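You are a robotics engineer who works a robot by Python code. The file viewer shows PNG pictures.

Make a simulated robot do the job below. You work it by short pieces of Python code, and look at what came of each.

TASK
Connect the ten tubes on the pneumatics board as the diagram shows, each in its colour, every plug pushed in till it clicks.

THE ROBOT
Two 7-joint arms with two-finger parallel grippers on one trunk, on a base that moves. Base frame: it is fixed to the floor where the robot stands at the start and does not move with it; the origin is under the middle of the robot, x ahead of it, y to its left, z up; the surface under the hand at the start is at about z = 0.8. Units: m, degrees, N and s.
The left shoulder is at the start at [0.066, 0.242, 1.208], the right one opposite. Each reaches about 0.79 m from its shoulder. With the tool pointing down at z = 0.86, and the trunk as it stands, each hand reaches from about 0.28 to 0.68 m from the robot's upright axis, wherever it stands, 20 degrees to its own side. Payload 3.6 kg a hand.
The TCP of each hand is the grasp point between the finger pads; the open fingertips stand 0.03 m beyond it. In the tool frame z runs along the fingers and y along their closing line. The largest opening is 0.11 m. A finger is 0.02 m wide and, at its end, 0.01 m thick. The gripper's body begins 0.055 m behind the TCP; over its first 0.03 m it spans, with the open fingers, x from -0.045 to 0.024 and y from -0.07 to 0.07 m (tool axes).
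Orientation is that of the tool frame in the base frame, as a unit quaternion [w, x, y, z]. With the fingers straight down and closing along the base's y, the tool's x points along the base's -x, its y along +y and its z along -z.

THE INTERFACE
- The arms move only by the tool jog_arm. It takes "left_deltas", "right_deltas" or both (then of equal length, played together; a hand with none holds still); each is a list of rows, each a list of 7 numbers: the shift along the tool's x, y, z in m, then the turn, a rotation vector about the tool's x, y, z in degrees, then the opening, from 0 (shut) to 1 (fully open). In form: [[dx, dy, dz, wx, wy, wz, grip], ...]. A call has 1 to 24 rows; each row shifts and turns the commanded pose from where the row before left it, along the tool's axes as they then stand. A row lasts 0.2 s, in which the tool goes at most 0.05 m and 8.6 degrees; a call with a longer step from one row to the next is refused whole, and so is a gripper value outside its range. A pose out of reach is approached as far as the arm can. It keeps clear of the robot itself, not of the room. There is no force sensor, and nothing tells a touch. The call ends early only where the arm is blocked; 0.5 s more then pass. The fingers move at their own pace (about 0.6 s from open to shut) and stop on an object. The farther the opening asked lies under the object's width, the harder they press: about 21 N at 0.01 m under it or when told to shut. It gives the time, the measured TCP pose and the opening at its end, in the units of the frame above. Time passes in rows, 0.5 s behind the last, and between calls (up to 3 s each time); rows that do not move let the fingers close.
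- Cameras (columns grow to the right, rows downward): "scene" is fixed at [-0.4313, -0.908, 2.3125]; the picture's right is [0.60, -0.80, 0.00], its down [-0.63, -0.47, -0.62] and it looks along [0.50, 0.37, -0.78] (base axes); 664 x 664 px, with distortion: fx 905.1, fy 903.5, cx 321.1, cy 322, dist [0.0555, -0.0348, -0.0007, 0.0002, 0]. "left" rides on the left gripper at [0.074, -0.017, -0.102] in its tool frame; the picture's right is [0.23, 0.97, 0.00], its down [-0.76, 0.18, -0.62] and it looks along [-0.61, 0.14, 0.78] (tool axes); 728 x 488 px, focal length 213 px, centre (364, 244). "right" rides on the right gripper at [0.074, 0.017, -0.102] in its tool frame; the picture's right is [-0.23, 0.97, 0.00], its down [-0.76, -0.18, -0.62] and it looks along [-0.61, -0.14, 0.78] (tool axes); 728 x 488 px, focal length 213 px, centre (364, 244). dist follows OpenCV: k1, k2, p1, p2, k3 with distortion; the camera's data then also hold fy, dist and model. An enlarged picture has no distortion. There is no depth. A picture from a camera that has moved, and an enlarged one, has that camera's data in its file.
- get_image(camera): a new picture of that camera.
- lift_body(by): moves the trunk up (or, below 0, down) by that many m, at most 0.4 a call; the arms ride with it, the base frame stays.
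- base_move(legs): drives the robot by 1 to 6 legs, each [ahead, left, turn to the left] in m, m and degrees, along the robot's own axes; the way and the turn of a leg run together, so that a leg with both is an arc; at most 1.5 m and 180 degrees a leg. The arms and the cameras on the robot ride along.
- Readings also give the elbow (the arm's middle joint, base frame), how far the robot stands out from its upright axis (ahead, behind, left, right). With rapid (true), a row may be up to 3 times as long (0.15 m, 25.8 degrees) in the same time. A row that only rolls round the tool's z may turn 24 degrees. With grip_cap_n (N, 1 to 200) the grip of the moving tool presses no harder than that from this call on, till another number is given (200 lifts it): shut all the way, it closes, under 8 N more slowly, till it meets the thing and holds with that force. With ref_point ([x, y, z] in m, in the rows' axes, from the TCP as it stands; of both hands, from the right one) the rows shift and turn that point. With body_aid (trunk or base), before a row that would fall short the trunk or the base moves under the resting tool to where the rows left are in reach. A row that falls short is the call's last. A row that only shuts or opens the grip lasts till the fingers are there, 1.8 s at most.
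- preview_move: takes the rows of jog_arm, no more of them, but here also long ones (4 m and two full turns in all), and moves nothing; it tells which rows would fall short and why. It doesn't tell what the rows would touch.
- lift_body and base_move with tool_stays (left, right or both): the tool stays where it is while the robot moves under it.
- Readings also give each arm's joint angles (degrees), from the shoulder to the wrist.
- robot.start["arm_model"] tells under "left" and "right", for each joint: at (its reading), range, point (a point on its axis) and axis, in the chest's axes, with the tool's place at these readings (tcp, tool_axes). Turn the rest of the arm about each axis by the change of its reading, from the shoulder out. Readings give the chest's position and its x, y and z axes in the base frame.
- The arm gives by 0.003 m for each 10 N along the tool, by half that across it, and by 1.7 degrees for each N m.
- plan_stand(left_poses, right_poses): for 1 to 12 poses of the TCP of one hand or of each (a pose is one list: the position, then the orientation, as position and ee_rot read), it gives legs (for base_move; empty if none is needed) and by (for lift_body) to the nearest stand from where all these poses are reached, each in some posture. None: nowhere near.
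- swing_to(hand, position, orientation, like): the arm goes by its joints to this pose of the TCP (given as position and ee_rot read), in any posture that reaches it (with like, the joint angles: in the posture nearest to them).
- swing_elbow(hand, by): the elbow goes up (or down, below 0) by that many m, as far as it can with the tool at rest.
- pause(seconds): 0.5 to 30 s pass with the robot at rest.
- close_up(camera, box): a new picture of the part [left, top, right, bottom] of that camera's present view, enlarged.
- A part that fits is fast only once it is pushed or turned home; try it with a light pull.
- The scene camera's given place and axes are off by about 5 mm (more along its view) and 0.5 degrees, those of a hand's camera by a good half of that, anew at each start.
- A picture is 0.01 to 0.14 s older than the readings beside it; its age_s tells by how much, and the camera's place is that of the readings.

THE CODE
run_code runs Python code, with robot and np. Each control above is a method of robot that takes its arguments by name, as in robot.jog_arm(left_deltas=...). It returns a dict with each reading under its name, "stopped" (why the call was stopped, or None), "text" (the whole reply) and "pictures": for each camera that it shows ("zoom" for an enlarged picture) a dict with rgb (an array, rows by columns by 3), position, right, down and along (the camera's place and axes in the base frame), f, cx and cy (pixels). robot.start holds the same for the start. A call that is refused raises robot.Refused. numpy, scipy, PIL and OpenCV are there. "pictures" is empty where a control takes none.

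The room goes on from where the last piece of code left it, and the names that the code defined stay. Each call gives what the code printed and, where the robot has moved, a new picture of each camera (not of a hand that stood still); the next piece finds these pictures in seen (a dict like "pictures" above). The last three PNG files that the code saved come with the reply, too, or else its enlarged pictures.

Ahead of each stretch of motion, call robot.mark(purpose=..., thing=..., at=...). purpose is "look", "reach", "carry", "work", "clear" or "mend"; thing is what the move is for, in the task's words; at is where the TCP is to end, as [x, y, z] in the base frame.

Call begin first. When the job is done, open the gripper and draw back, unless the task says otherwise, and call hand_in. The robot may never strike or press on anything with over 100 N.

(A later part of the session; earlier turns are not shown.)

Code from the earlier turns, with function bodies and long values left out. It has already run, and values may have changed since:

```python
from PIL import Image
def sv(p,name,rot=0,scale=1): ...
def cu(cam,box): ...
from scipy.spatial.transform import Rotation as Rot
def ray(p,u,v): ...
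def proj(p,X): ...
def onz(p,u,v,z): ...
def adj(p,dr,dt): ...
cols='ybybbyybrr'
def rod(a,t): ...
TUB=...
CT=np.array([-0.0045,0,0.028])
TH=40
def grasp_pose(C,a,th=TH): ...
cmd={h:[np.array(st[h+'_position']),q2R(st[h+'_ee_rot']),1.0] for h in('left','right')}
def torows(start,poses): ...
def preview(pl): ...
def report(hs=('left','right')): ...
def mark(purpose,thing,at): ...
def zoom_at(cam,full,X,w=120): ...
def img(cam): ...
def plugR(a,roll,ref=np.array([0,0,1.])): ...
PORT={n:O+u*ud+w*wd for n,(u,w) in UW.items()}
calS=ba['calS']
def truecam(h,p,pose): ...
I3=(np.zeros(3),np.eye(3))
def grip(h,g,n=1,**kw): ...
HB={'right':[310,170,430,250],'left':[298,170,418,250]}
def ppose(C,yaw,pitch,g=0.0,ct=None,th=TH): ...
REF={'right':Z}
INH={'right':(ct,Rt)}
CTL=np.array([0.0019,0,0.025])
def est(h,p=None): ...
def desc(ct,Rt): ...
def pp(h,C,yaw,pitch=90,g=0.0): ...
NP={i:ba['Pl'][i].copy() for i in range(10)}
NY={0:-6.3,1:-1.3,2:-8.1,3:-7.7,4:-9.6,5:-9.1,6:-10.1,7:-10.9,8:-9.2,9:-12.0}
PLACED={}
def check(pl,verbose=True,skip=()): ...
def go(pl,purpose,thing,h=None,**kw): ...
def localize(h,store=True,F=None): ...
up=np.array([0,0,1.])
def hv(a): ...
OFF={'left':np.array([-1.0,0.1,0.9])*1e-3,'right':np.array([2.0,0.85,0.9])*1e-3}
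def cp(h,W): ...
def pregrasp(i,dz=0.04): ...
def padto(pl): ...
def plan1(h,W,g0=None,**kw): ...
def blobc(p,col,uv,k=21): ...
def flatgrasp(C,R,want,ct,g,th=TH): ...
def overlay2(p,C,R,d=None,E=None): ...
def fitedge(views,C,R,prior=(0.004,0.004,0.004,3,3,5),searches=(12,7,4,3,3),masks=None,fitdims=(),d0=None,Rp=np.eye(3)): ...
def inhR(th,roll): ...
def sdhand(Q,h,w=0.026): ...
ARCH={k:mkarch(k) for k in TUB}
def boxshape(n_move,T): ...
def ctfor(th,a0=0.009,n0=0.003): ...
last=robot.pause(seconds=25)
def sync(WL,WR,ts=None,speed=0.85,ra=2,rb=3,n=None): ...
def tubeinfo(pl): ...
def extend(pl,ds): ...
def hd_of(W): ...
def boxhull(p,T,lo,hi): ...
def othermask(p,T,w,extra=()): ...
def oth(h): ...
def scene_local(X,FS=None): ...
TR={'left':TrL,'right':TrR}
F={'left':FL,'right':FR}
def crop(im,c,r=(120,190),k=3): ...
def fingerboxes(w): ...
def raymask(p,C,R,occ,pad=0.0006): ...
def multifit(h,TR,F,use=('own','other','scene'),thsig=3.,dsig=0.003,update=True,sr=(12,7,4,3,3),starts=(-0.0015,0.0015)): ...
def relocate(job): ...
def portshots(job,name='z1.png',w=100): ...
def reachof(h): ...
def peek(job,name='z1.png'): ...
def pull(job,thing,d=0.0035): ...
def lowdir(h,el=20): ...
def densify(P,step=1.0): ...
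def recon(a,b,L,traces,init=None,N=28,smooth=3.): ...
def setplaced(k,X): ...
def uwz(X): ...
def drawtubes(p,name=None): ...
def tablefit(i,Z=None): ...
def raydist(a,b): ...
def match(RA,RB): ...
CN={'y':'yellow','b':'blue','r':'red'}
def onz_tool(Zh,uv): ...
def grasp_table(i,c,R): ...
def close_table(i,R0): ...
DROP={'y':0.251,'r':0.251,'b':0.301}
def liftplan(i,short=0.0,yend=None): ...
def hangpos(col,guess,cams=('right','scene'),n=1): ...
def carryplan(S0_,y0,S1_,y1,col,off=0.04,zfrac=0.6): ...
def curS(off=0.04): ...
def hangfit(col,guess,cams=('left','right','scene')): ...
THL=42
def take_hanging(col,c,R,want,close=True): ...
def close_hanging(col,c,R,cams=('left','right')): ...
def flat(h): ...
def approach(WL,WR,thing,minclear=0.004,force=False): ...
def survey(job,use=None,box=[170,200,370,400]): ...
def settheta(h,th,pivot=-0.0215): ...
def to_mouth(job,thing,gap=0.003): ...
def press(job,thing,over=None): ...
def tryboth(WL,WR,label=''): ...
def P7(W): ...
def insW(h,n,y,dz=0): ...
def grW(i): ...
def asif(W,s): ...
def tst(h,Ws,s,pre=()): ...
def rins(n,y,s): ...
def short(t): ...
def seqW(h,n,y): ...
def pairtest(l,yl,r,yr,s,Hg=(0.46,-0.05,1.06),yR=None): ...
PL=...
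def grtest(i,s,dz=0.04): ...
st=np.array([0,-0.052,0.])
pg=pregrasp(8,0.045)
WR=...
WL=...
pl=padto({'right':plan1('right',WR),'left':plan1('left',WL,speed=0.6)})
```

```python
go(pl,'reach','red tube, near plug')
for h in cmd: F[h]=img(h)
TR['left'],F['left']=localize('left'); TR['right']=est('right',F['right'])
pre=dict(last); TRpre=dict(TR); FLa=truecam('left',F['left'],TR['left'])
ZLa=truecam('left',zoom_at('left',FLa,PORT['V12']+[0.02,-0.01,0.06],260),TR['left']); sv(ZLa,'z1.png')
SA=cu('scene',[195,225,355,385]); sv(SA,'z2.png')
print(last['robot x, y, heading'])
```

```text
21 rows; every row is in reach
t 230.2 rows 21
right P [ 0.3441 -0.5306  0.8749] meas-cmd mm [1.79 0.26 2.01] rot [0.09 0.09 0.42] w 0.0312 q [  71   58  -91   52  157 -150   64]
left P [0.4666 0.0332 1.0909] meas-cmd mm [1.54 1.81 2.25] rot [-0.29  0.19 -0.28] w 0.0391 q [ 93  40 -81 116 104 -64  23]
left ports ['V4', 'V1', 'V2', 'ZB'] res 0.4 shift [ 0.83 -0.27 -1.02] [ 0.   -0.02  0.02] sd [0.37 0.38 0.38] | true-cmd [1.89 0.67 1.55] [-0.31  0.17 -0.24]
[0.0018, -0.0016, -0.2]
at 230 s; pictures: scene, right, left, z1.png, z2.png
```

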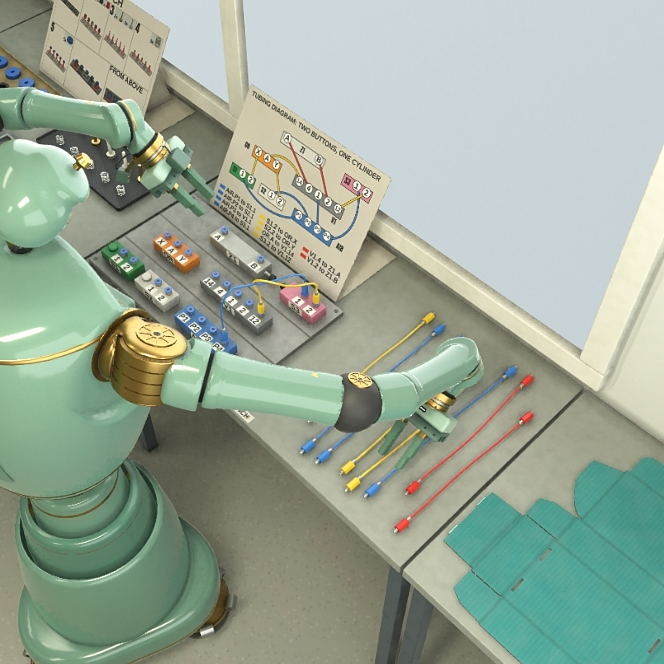

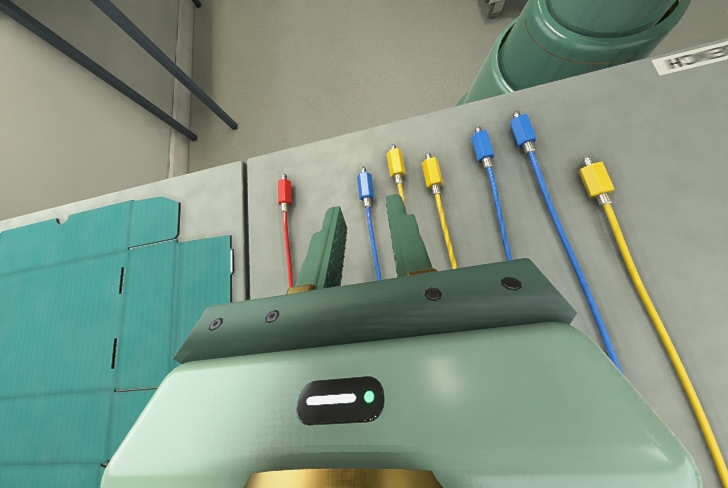

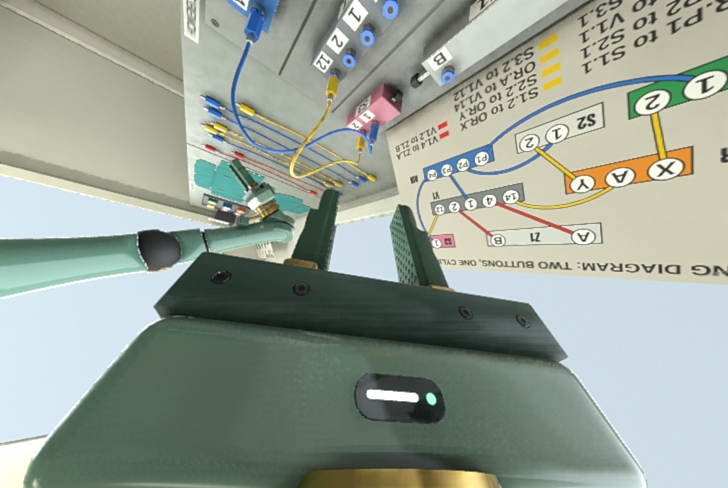

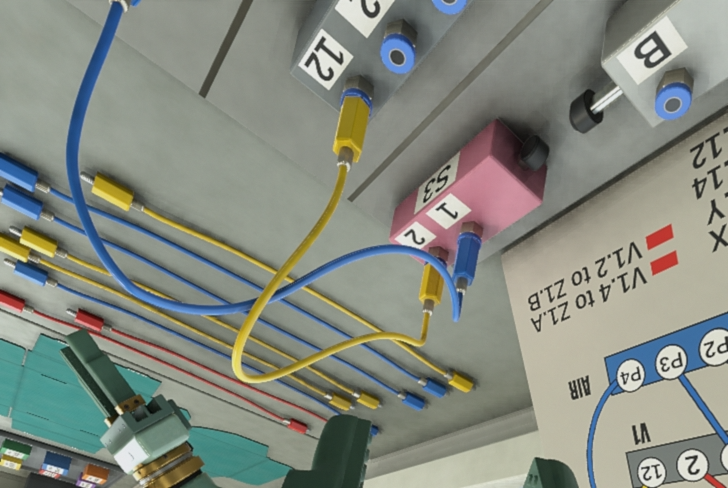

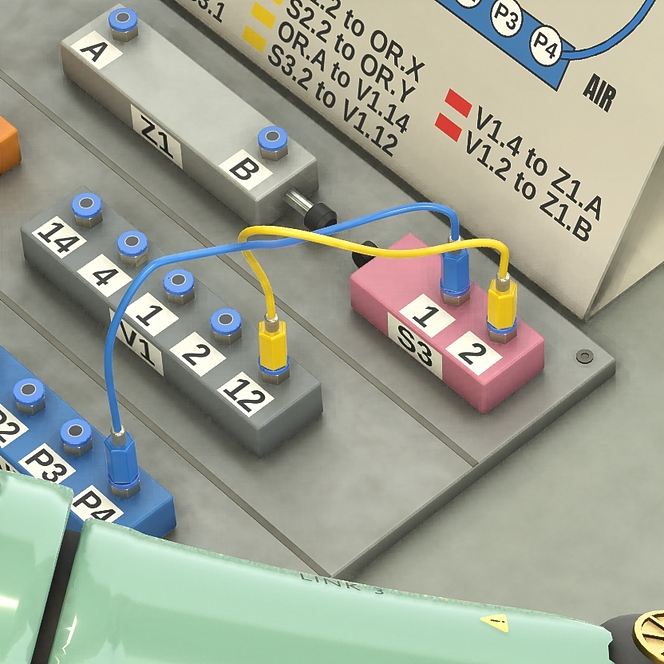

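```python
SAt=adj(SA,*calS)
def rec2(k,trs,show=True):
    a,b=TUB[k]; RA=[ray(trs[0][0],*q) for q in densify(np.array(trs[0][1],float),6)]; RB=[ray(trs[1][0],*q) for q in densify(np.array(trs[1][1],float),6)]
    X0,Ln=match(RA,RB); X=recon(a,b,0.356 if k[0]=='B' else 0.304,[(p,t,True) for p,t in trs[:2]]+list(trs[2:]),X0)
    setplaced(k,X); ARCH[k]=PLACED[k]; print(k,'matched length %.3f'%Ln); 
    if show: print(uwz(X)[::2].round().astype(int).tolist())
rec2('Y4',[(SAt,[(273,318),(268,285),(256,262),(245,242),(255,229),(300,231),(345,244),(390,252),(440,249),(480,243),(499,250),(503,275)]),
 (ZLa,[(345,165),(332,205),(305,245),(275,285),(250,320),(237,355),(243,378),(275,376),(320,357),(360,340),(395,337),(422,342),(427,315)])])
rec2('B4',[(SAt,[(117,433),(110,390),(109,345),(122,300),(150,265),(200,252),(250,246),(300,240),(350,222),(400,209),(440,206),(454,218),(455,240)]),
 (ZLa,[(118,5),(100,50),(82,100),(72,150),(78,200),(100,250),(130,290),(175,307),(230,309),(280,295),(320,272),(370,252),(420,255),(448,280),(457,305),(457,318),(461,290)])])
Image.fromarray(np.hstack([drawtubes(SAt)[:488],drawtubes(ZLa)])).save('z1.png')
mark('reach','red tube, near plug',cmd['right'][0]+st)
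r=robot.base_move(legs=[[0,-0.052,0]]); print(r['text']); last=r
```

```text
cost 49.3
Y4 matched length 0.280
[[106, 100, 34], [108, 99, 55], [111, 93, 75], [111, 87, 95], [116, 80, 115], [126, 77, 133], [143, 86, 140], [154, 101, 130], [163, 117, 117], [160, 131, 102], [155, 145, 87], [156, 163, 75], [158, 181, 65], [164, 199, 55], [166, 200, 34]]
cost 28.8
B4 matched length 0.334
[[108, 0, 34], [107, -1, 59], [110, -2, 84], [109, 2, 109], [110, 15, 130], [116, 37, 138], [120, 59, 128], [120, 80, 114], [112, 96, 96], [104, 111, 78], [102, 131, 63], [100, 154, 54], [109, 178, 53], [126, 196, 56], [132, 200, 34]]
time_s: 231.2
left_position: [0.4664, -0.019, 1.0905]
left_ee_rot: [0.294, 0.533, 0.766, -0.207]
left_width: 0.0391
left_joint angles: [93.7, 40.4, -81.3, 115.9, 103.5, -64.5, 24.2]
left_elbow: [0.3194, 0.369, 1.1976]
right_position: [0.3451, -0.5818, 0.8768]
right_ee_rot: [-0.422, 0.068, 0.904, 0.03]
right_width: 0.0312
right_joint angles: [71.0, 58.4, -90.5, 52.5, 156.5, -149.7, 63.6]
right_elbow: [0.2348, -0.5482, 1.125]
trunk travel left (down, up): [-0.324, 0.439]
robot x, y, heading: [0.0017, -0.0562, 0.1]
stands out: [0.542, 0.27, 0.489, 0.608]
chest position: [0.0448, -0.051, 1.2109]
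chest axes: [[0.9919, 0.0019, -0.127], [-0.0021, 1.0, -0.0017], [0.127, 0.002, 0.9919]]
at 231 s; pictures: scene, right, left, z1.png
```

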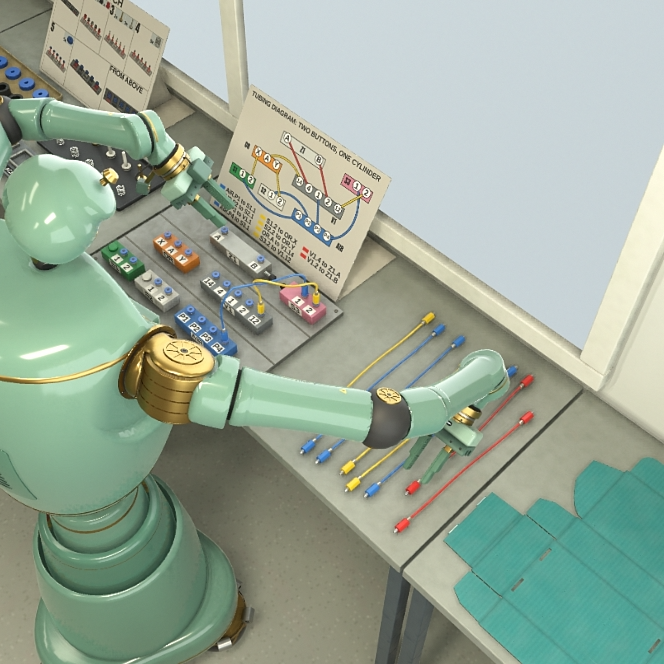

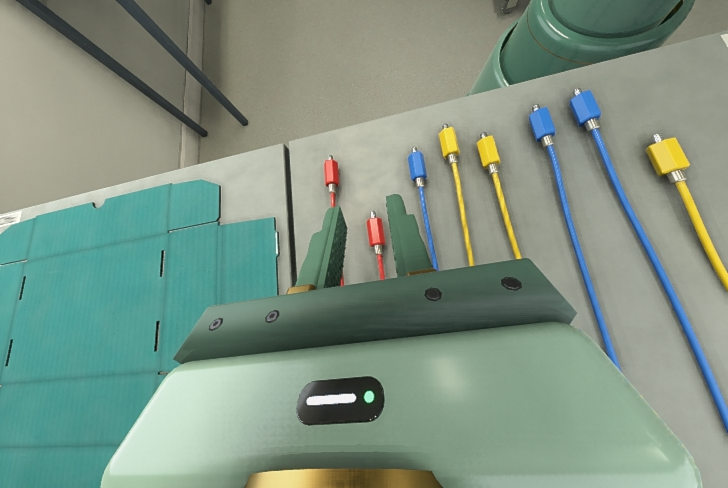

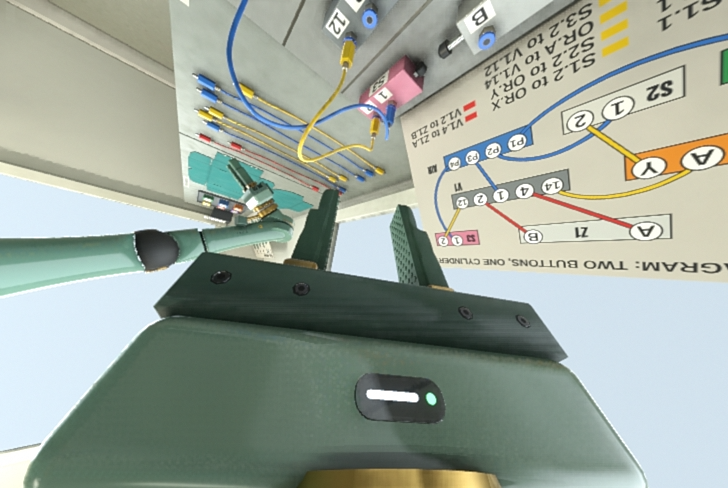

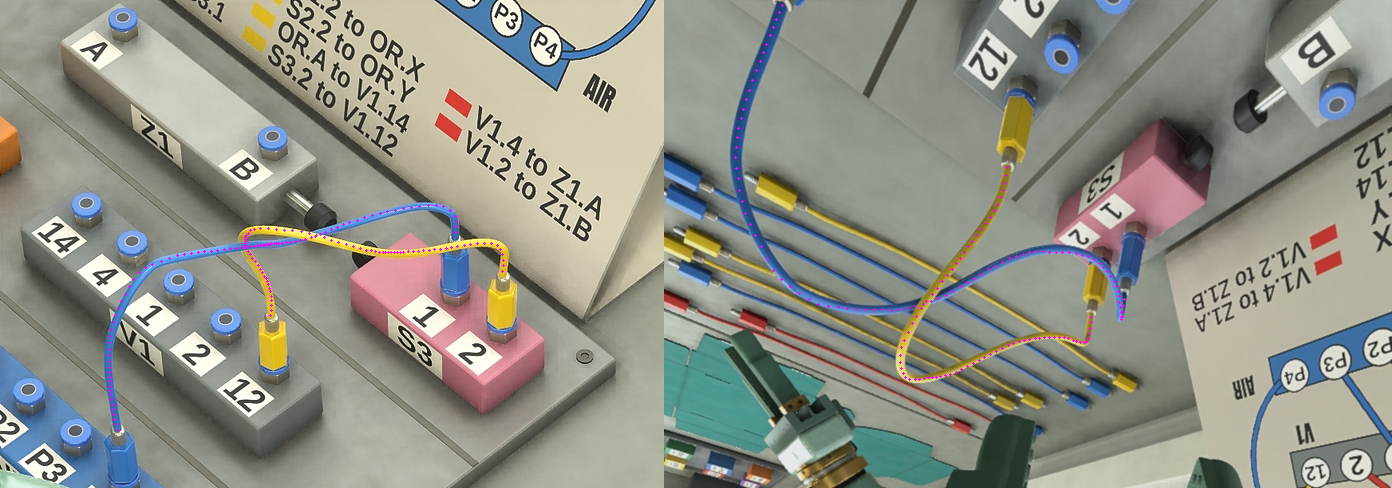

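```python
for h in cmd: cmd[h][0]=cmd[h][0]+st
TR['left'],F['left']=localize('left'); F['right']=img('right'); TR['right']=est('right',F['right']); report()
print('left moved',((TR['left'][0]-TRpre['left'][0])*1e3).round(2),np.degrees(Rot.from_matrix(TR['left'][1]@TRpre['left'][1].T).as_rotvec()).round(2))
print('right moved',((TR['right'][0]-TRpre['right'][0])*1e3).round(2),np.degrees(Rot.from_matrix(TR['right'][1]@TRpre['right'][1].T).as_rotvec()).round(2))
c,R,im=tablefit(8); Image.fromarray(im).save('z1.png')
```

```text
left ports ['V2', 'ZB'] res 0.2 shift [ 0.48  0.1  -0.19] [-0.01  0.01  0.06] sd [0.42 0.45 0.33] | true-cmd [1.66 1.37 2.47] [-0.29  0.12  0.35]
left P [ 0.4664 -0.019   1.0905] meas-cmd mm [1.34 1.61 1.85] rot [-0.21  0.15  0.26] w 0.0391 q [ 94  40 -81 116 104 -64  24]
right P [ 0.3451 -0.5818  0.8768] meas-cmd mm [2.79 1.06 3.91] rot [-0.17  0.06  0.68] w 0.0312 q [  71   58  -90   52  156 -150   64]
left moved [ -0.24 -51.3    0.91] [ 0.02 -0.05  0.59]
right moved [  1.35 -51.4    1.45] [-0.21 -0.05  0.27]
plug [ 0.3253 -0.5779  0.8054] was [ 0.3252 -0.5786  0.8062] yaw -9.2 inl 0.61 sd z 0.48
at 231 s; pictures: z1.png
```

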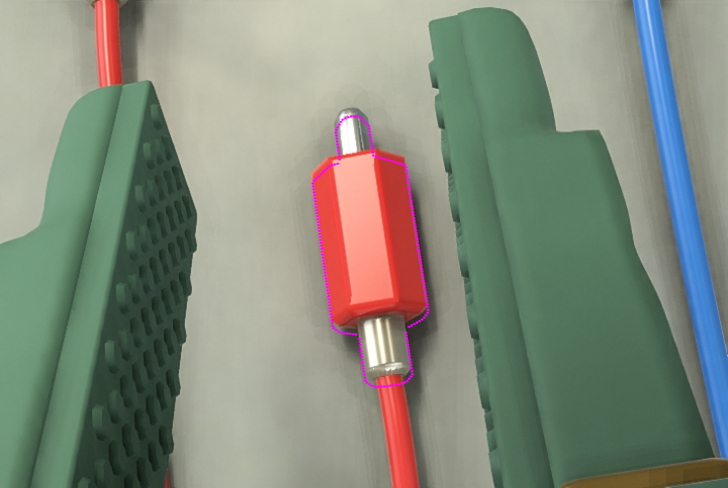

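```python
def tablefit(i,Z=None):
    T=TR['right']; Z=Z or zoom_at('right',truecam('right',F['right'],T),NP[i],120); Zt=truecam('right',Z,T)
    c0=onz(Zt,*blobc(Z,cols[i],proj(Zt,NP[i]),41),NP[i][2]); best=None
    for d in(-0.003,-0.0015,0,0.0015,0.003):
        o=fitedge([Zt],c0+d*hv(NY[i]),plugR(-hv(NY[i]),0),prior=(.003,.003,.002,.1,3,.1),searches=(9,6,4,3))
        if best is None or o[2]['inl']>best[2]['inl']: best=o
    c,R,inf=best
    print('plug',c,'was',NP[i],'yaw %.1f'%np.degrees(np.arctan2(-R[1,2],-R[0,2])),'inl %.2f'%inf['inl'],'sd z %.2f'%(inf['sd'][2]*1e3))
    return c,R,overlay2(Zt,c,R)
c,R,im=tablefit(8); Image.fromarray(im).save('z1.png')
```

```text
plug [ 0.3242 -0.5777  0.806 ] was [ 0.3252 -0.5786  0.8062] yaw -9.3 inl 0.75 sd z 0.43
at 231 s; pictures: z1.png
```

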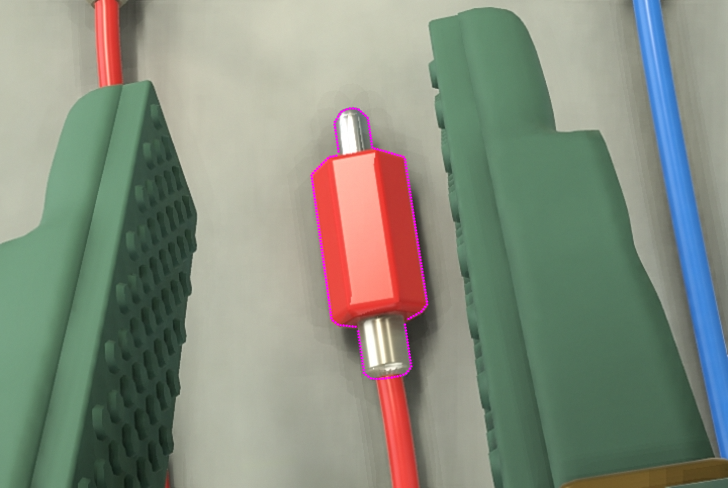

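```python
grasp_table(8,c,R); report(['right'])
```

```text
5 rows; every row is in reach
open: c [-6.74  3.7  33.61] theta 40.0 side -1.0 roll 0.0 inl 0.26 fingertip below axis 0.2 mm
Traceback (most recent call last):
  File "code118", line 1, in <module>
    grasp_table(8,c,R); report(['right'])
    ~~~~~~~~~~~^^^^^^^
  File "code90", line 4, in grasp_table
    go(plan(right=[tocmd('right',TR['right'],Pg,Rg,0.27)],speed=0.45),'reach',thing,quiet=True); close_table(i,Rg.T@R)
                                                                                                 ~~~~~~~~~~~^^^^^^^^^^
  File "code90", line 12, in close_table
    if not(inf['inl']>0.6 and abs(ct[1])<0.004 and 0.0035<depth<0.008): Image.fromarray(im).save('z1.png'); raise RuntimeError('check the pinch')
                                                                                                            ^^^^^^^^^^^^^^^^^^^^^^^^^^^^^^^^^^^^^
RuntimeError: check the pinch
at 233 s; pictures: scene, right, z1.png
```

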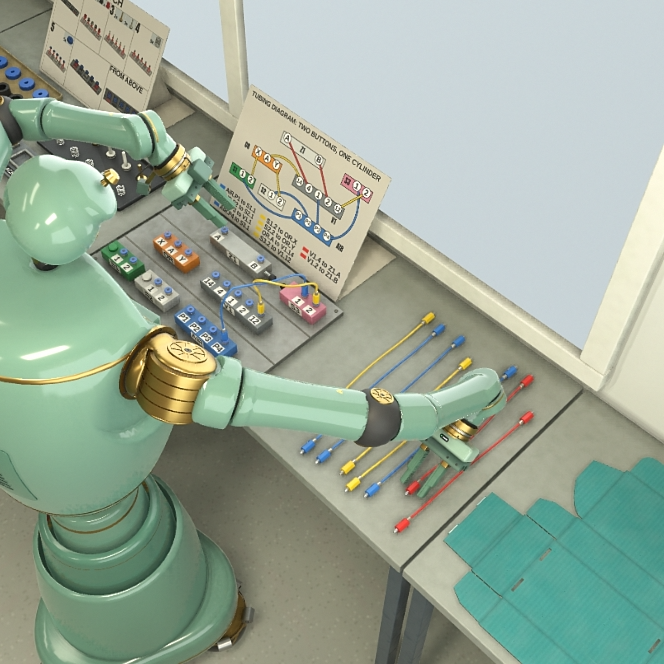

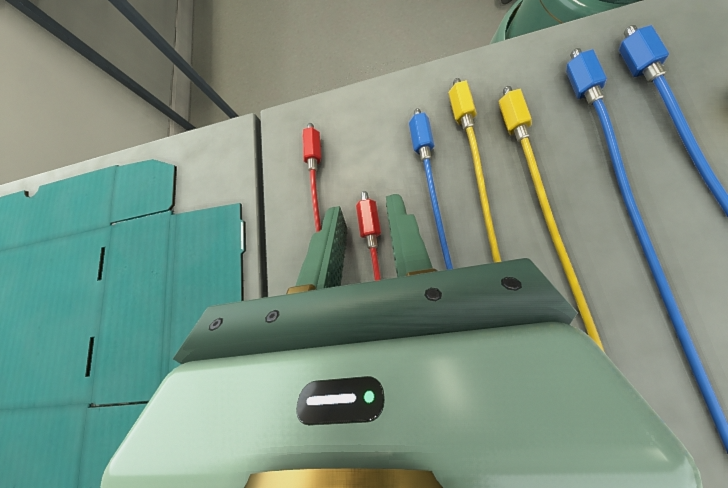

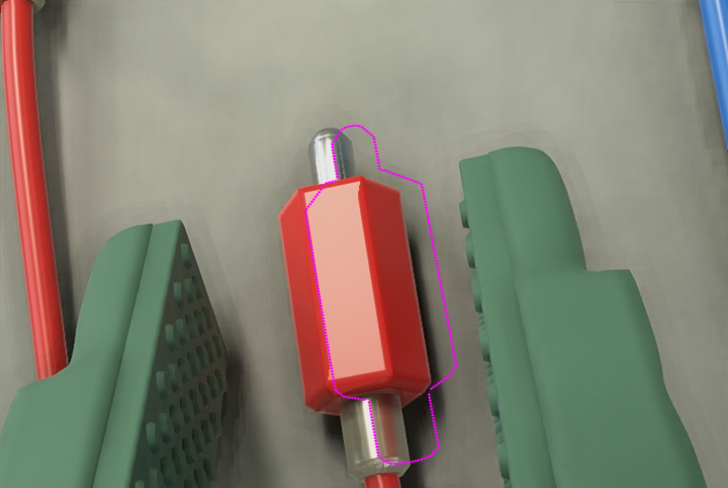

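```python
def close_table(i,R0):
    thing=CN[cols[i]]+' tube, near plug'
    Z=cu('right',HB['right']); Zh=truecam('right',Z,I3); t=np.radians(TH); n=np.array([np.cos(t),0,-np.sin(t)]); a=np.array([np.sin(t),0,np.cos(t)]); best=None
    for da in(-0.002,0,0.002):
        for dy in(-0.0015,0,0.0015):
            o=fitedge([Zh],CT+a*da+[0,dy,0],R0,prior=(.003,.003,.003,.3,.5,.3),searches=(14,7,4,3))
            if best is None or o[2]['inl']>best[2]['inl']: best=o
    ct,Rt,inf=best; depth=(ct-np.array([-.01,0,.03]))@n
    print('open:',desc(ct,Rt),'inl %.2f'%inf['inl'],'fingertip below axis %.1f mm'%(depth*1e3))
    im=overlay2(Zh,ct,Rt)
    if not(inf['inl']>0.55 and abs(ct[1])<0.004 and 0.0035<depth<0.008): Image.fromarray(im).save('z1.png'); raise RuntimeError('check the pinch')
    mark('reach',thing,cmd['right'][0]); grip('right',0.0,quiet=True); print('width',last['right_width'])
    ct=ct.copy(); ct[1]=0.0001; INH['right']=(ct,inhR(TH,0)); Z=cu('right',HB['right']); REF['right']=Z
    Image.fromarray(np.hstack([im,overlay2(truecam('right',Z,I3),*INH['right'])])).save('z1.png')
report(['right'])
a=R[:,2].copy(); a[2]=0; a/=np.linalg.norm(a); Pg,Rg=grasp_pose(c+0.0004*up,a)
close_table(8,Rg.T@R)
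```

```text
right P [ 0.3427 -0.5832  0.8272] meas-cmd mm [ 2.87 -0.92  2.73] rot [ 0.07 -0.04  0.77] w 0.0312 q [  64   52  -85   40  146 -143   52]
open: c [-3.46  1.11 26.92] theta 40.3 side 0.1 roll 2.2 inl 0.82 fingertip below axis 7.0 mm
width 0.0138
at 233 s; pictures: scene, right, z1.png
```

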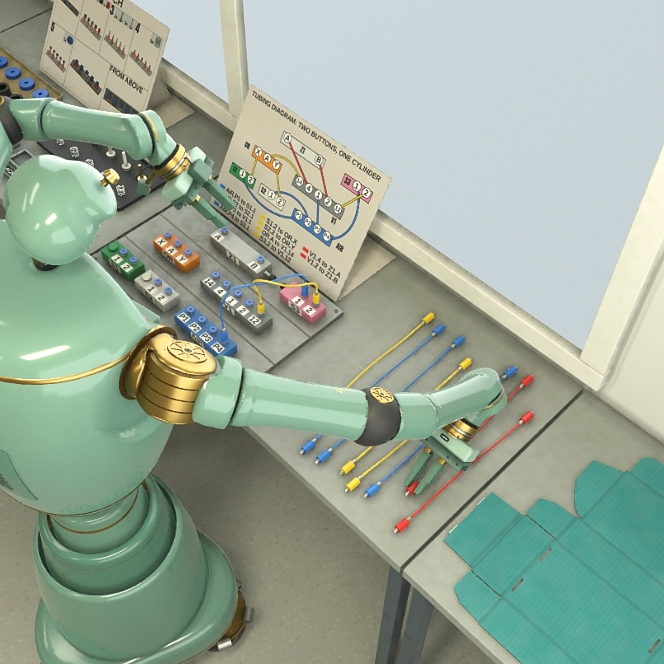

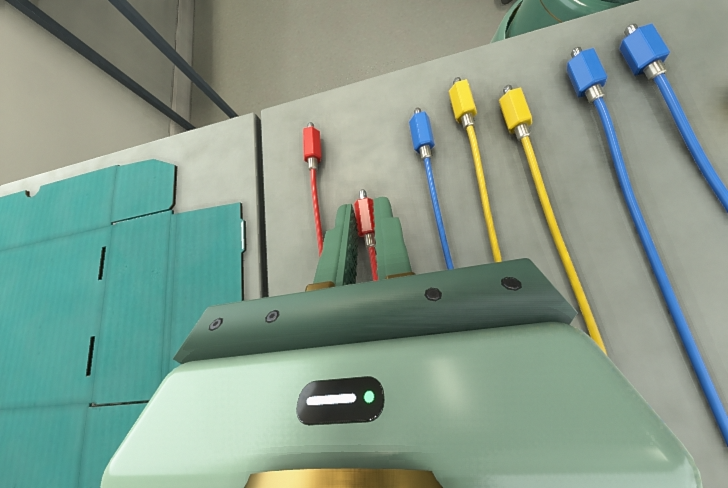

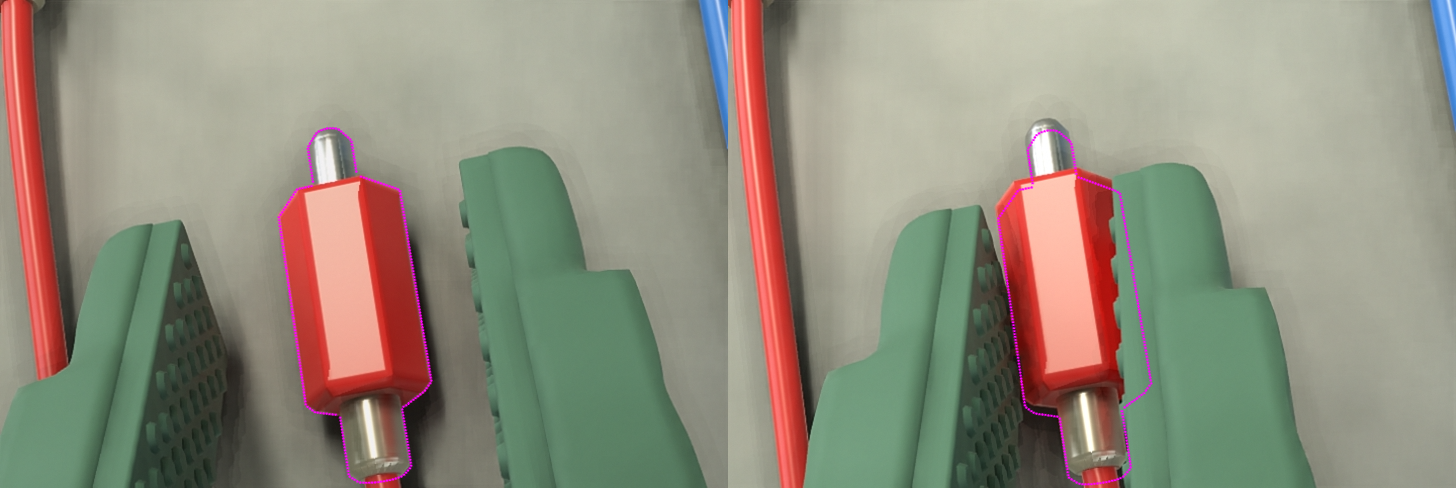

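```python
def nudgecmd(h,d,rz=0): cmd[h][0]=cmd[h][0]+np.array(d)*1e-3; cmd[h][1]=rod([0,0,1],np.radians(rz))@cmd[h][1]
nudgecmd('right',[1,0,1.2],0.3); nudgecmd('left',[0,0.7,0.9],0.55)
pl,Sx,ye=liftplan(8); o=check(pl); print(Sx,ye)
go(pl,'carry','red tube')
sv(cu('scene',[400,250,600,450]),'z1.png')
```

```text
hand-hand [516, 506, 502, 500, 498, 498, 498, 499, 501, 504, 509, 516, 518, 519, 521, 523, 525, 527, 529, 530, 531]
  right tubes 359 360 360 360 361 363 365 368 372 378 377 369 364 363 364 365 367 368 370 372 373
  right wrist dist 0.482..0.571
[ 0.685  -0.6384  1.0685] -9.43003834998951
21 rows; every row is in reach
t 238.0 rows 21
right P [ 0.6314 -0.6297  1.0868] meas-cmd mm [ 1.79  1.06 -0.3 ] rot [0.05 0.22 0.28] w 0.0138 q [ 79  62 -53  62  91 -76  26]
at 238 s; pictures: scene, right, z1.png
```

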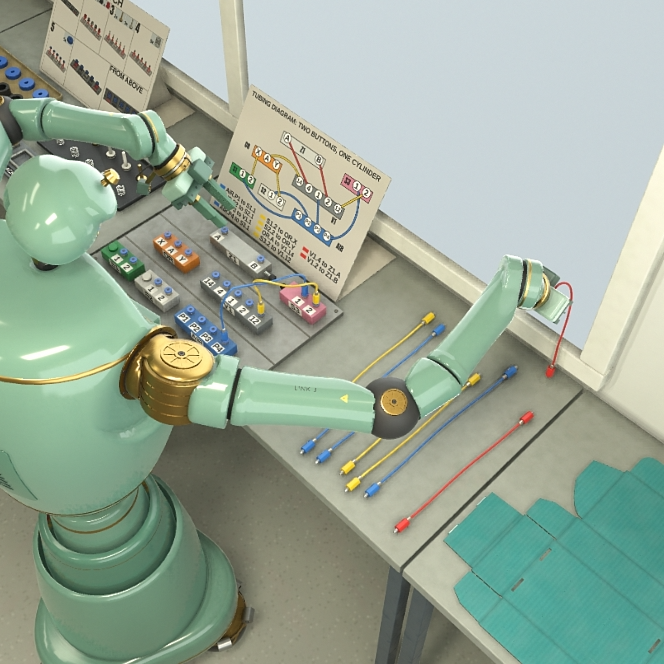

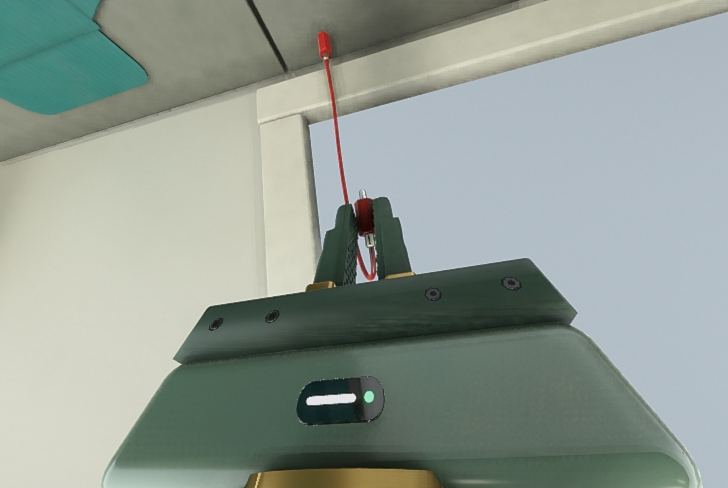

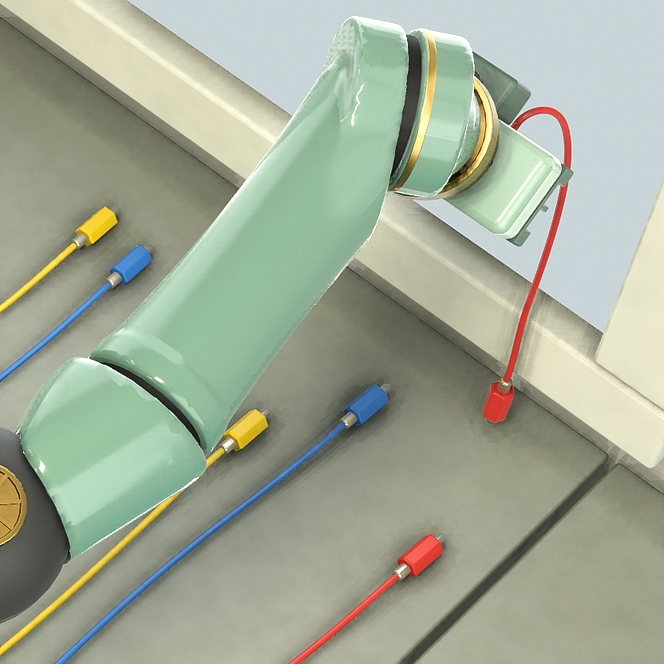

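```python
col='r'; Hg=np.array([0.490,-0.087,1.062])
S0_,y0=curS(); pl=carryplan(S0_,y0,Hg+DROP[col]*up,80,col); o=check(pl)
go(pl,'carry','red tube')
for h in cmd: F[h]=img(h); TR[h]=est(h,F[h])
X=hangpos(col,Hg,cams=('left','right'),n=3)
```

```text
n 23 hanging plug clearance [404, 401, 391, 376, 355, 327, 295, 264, 235, 211, 192, 178, 168, 147, 119, 97, 83, 78, 78, 81, 84, 85, 85]
 hand-hand [531, 531, 528, 521, 509, 495, 480, 469, 454, 434, 410, 384, 356, 327, 298, 270, 243, 220, 203, 190, 180, 176, 176]
  right tubes 374 375 375 375 369 358 348 343 343 345 349 350 346 341 337 326 318 313 310 310 310 310 310
  right wrist dist 0.468..0.545
23 rows; every row is in reach
t 243.1 rows 23
right P [ 0.4768 -0.1466  1.3323] meas-cmd mm [-1.69  0.76  0.7 ] rot [0.02 0.17 0.05] w 0.0138 q [ 108   32  -53   87  150 -115   26]
[ 0.5053 -0.0924  1.0645] 2.9
[ 0.5035 -0.0935  1.0643] 0.9
[ 0.5035 -0.0935  1.0643] 0.8
at 244 s; pictures: scene, right, 841_zoom.png, 842_zoom.png, 843_zoom.png
```

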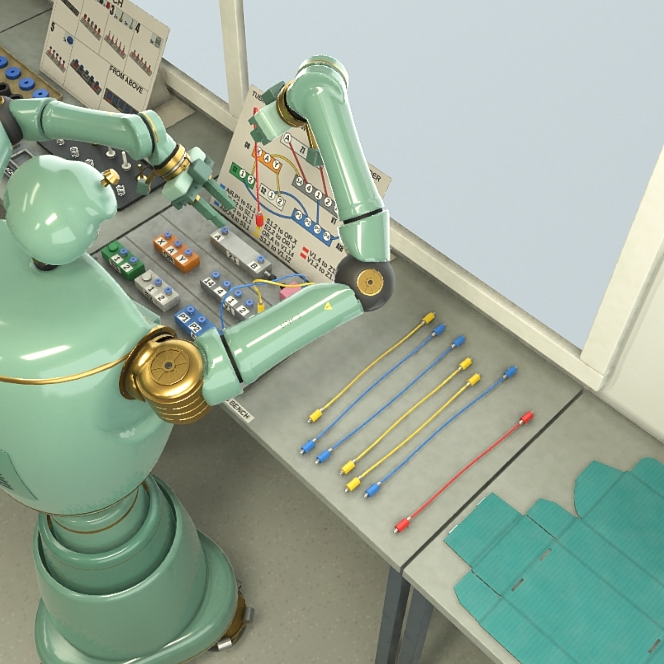

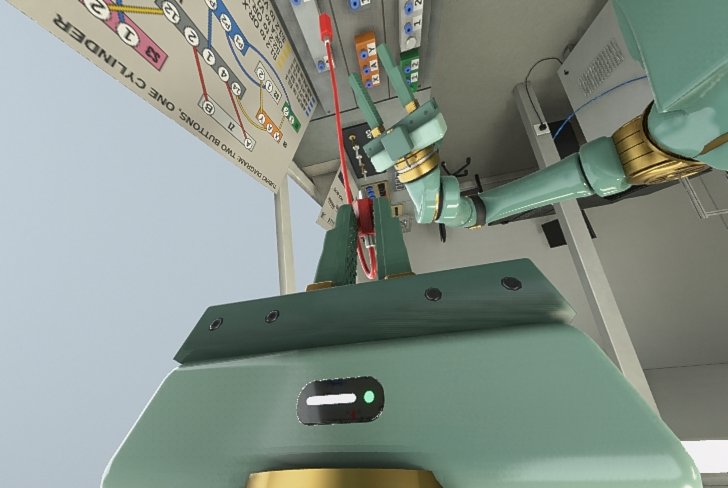

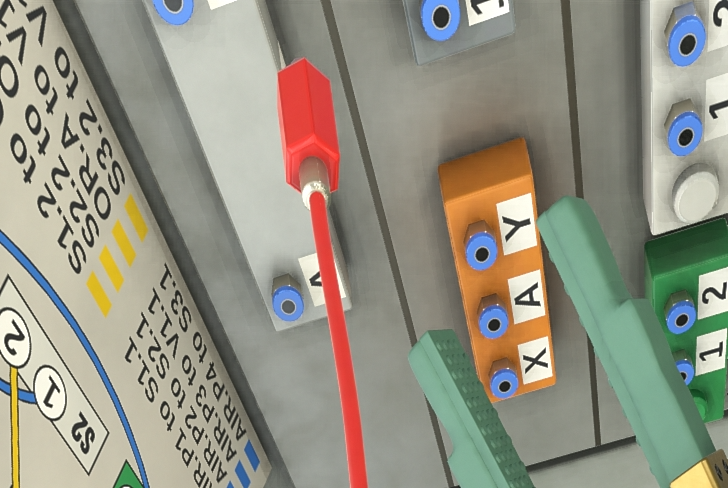

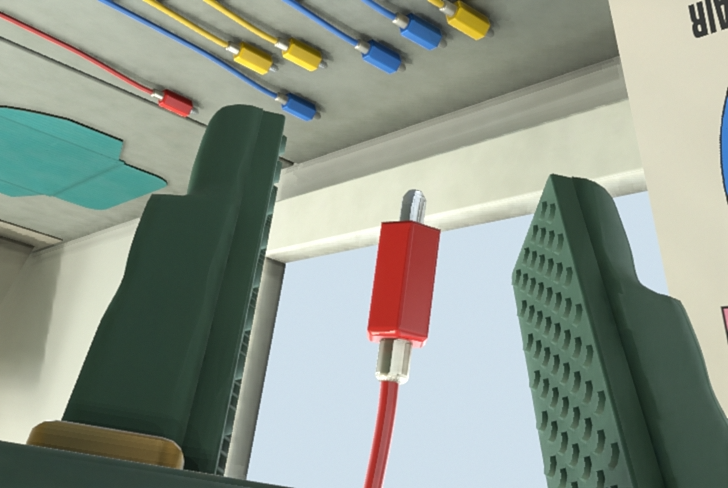

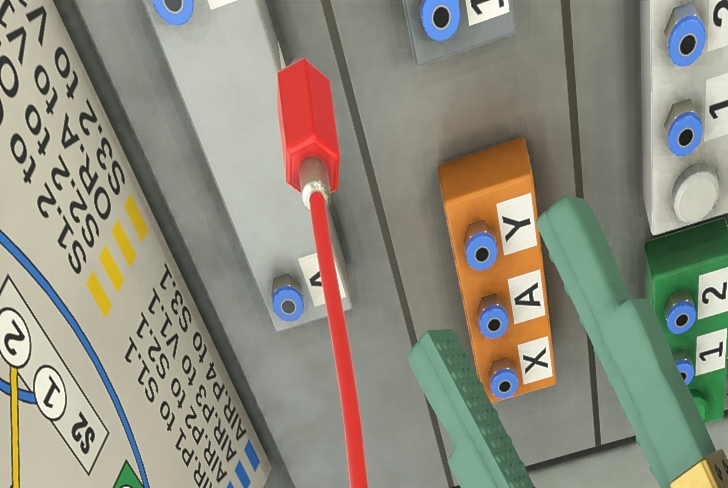

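```python
for h in cmd: F[h]=img(h); TR[h]=est(h,F[h])
X=hangpos(col,X[-1],cams=('left','right'),n=2)
Ch,Rh,im=hangfit(col,X[-1]); Image.fromarray(im).save('z1.png')
print(flatgrasp(Ch,Rh,-70,ctfor(THL),0.33,THL)[1])
```

```text
[ 0.5034 -0.0923  1.0649] 0.4
[ 0.5034 -0.0923  1.0649] 0.4
hang [ 0.5039 -0.0922  1.0666] axis [-0.0258 -0.0203 -0.9995] ray misses [0.3 0.6 0.5] inl 0.74 corner heading 1
-59.05155847657189
at 244 s; pictures: z1.png
```

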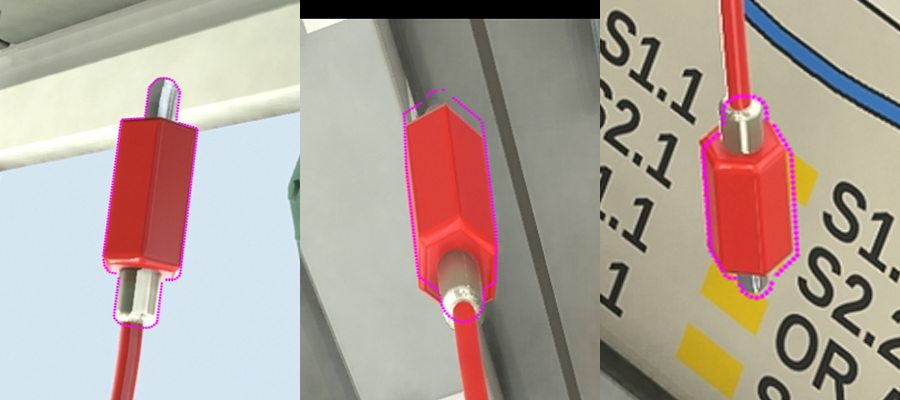

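```python
G,hd=take_hanging(col,Ch,Rh,-70); im=close_hanging(col,Ch,Rh); flat('left'); Image.fromarray(im).save('z1.png'); report()
```

```text
heading -59
tubes 0.087 hands 0.118
6 rows; every row is in reach
[ 0.5025 -0.0932  1.0654] 0.0
in tool [ 2.3  0.2 26.4] off [0.6 0.2 1.1]
width 0.0122
left c [ 1.84 -0.2  25.53] theta 41.6 side 0.3 roll 30.3 was c [ 2.33  0.   26.43] theta 41.9 side 0.0 roll 30.0 inl 0.66 n 186 tip moved [-0.59 -0.11 -0.81]
left P [ 0.4953 -0.0778  1.0872] meas-cmd mm [-0.   -0.94  1.9 ] rot [-0.13  0.1  -0.3 ] w 0.0122 q [ 96  28 -84 108  92 -65  43]
right P [ 0.4772 -0.1465  1.3327] meas-cmd mm [-1.29  0.86  1.1 ] rot [-0.16  0.2   0.48] w 0.0138 q [ 108   31  -53   87  150 -116   26]
at 246 s; pictures: scene, left, z1.png
```

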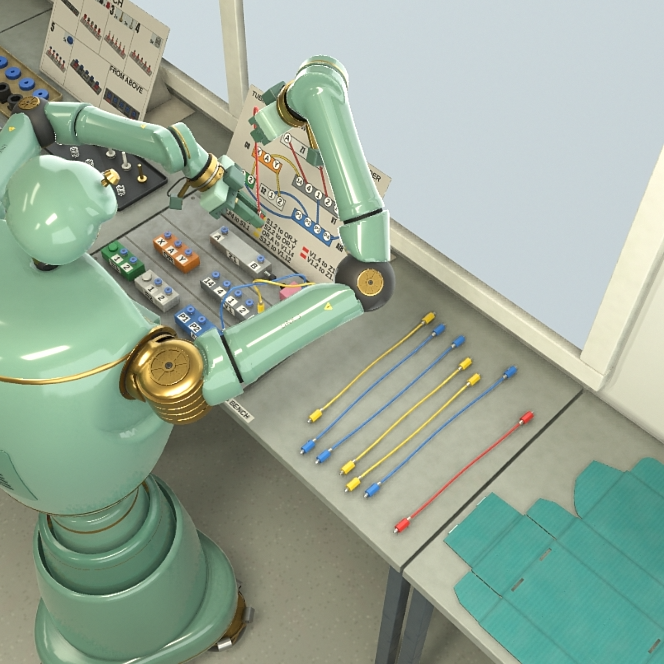

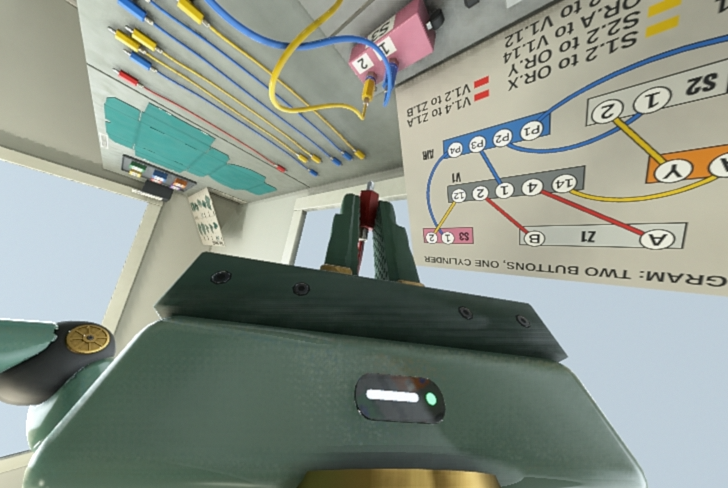

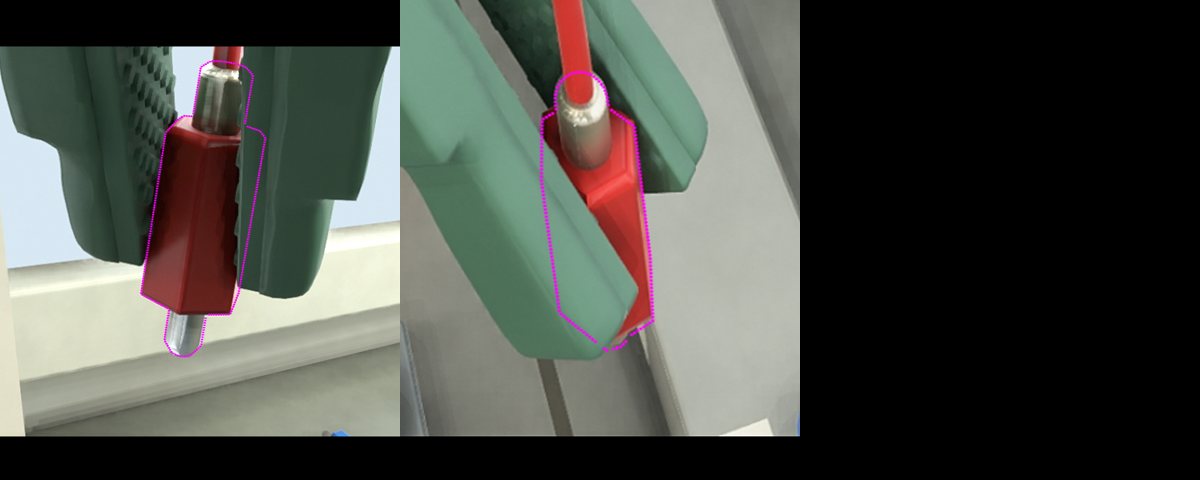

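```python
def room(h,n,ys,skip=()):
    for y in ys:
        out=[]
        for k,p in PLACED.items():
            if k in skip: continue
            W=pp(h,PORT[n]+0.013*up,y); d=sdhand((p-W[0]-OFF[h])@W[1],h,0.014).min()-0.002
            if d<0.03: out.append('%s %d'%(k,d*1e3))
        print(h,n,y,' '.join(out))
room('right','V2',[-50,-45,-40,-35,-30,-20,-10]); room('left','ZB',[-110,-100,-90,-80,-70])
print(uwz(PLACED['sheet']).min(0),uwz(PLACED['sheet']).max(0))
```

```text
right V2 -50 Y4 17
right V2 -45 B4 27 Y4 16
right V2 -40 B4 20 Y4 15
right V2 -35 B4 14 Y4 15
right V2 -30 B4 7 Y4 15
right V2 -20 B4 -4 Y4 16
right V2 -10 B4 -8 Y4 15
left ZB -110 
left ZB -100 
left ZB -90 
left ZB -80 
left ZB -70 
[-260.      256.      -49.5843] [169.     414.     203.4157]
at 246 s; pictures: none, as the robot has not moved
```

```python
st=np.array([-0.068,-0.016,0.]); pre=dict(last); TRpre=dict(TR)
mark('carry','red tube V1.2 to Z1.B',cmd['right'][0]+st)
r=robot.base_move(legs=[[st[0],st[1],0]]); last=r; print(r['stopped'],r['robot x, y, heading'])
for h in cmd: cmd[h][0]=cmd[h][0]+st
relocate({}); report()
for h in cmd: print(h,'moved',((TR[h][0]-TRpre[h][0])*1e3).round(2),np.degrees(Rot.from_matrix(TR[h][1]@TRpre[h][1].T).as_rotvec()).round(2))
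```

```text
None [-0.0682, -0.0699, 0.3]
left ports ['ZB'] res 0.1 shift [0.46 0.79 0.31] [ 0.05 -0.04  0.02] sd [0.71 0.48 0.77] | true-cmd [ 1.91 -0.88  1.36] [ 0.03  0.02 -0.13]
right ports ['ZB', 'S2.2', 'S2.1', 'ZA'] res 0.2 shift [-0.06 -0.41  0.11] [-0.04 -0.   -0.02] sd [0.65 0.6  0.51] | true-cmd [1.48 1.27 0.6 ] [0.01 0.08 0.51]
left P [ 0.4286 -0.0938  1.0855] meas-cmd mm [ 1.3  -0.94  0.2 ] rot [-0.11  0.01 -0.1 ] w 0.0122 q [ 95  28 -84 108  92 -65  43]
right P [ 0.4125 -0.1625  1.3319] meas-cmd mm [2.01 0.86 0.3 ] rot [0.09 0.07 0.53] w 0.0138 q [ 108   31  -53   87  150 -115   25]
left moved [-66.4  -15.11  -0.85] [ 0.06 -0.07  0.12]
right moved [-65.22 -16.86  -1.26] [ 0.11 -0.1  -0.01]
at 248 s; pictures: scene, right, left, 872_zoom.png, 873_zoom.png, 874_zoom.png
```

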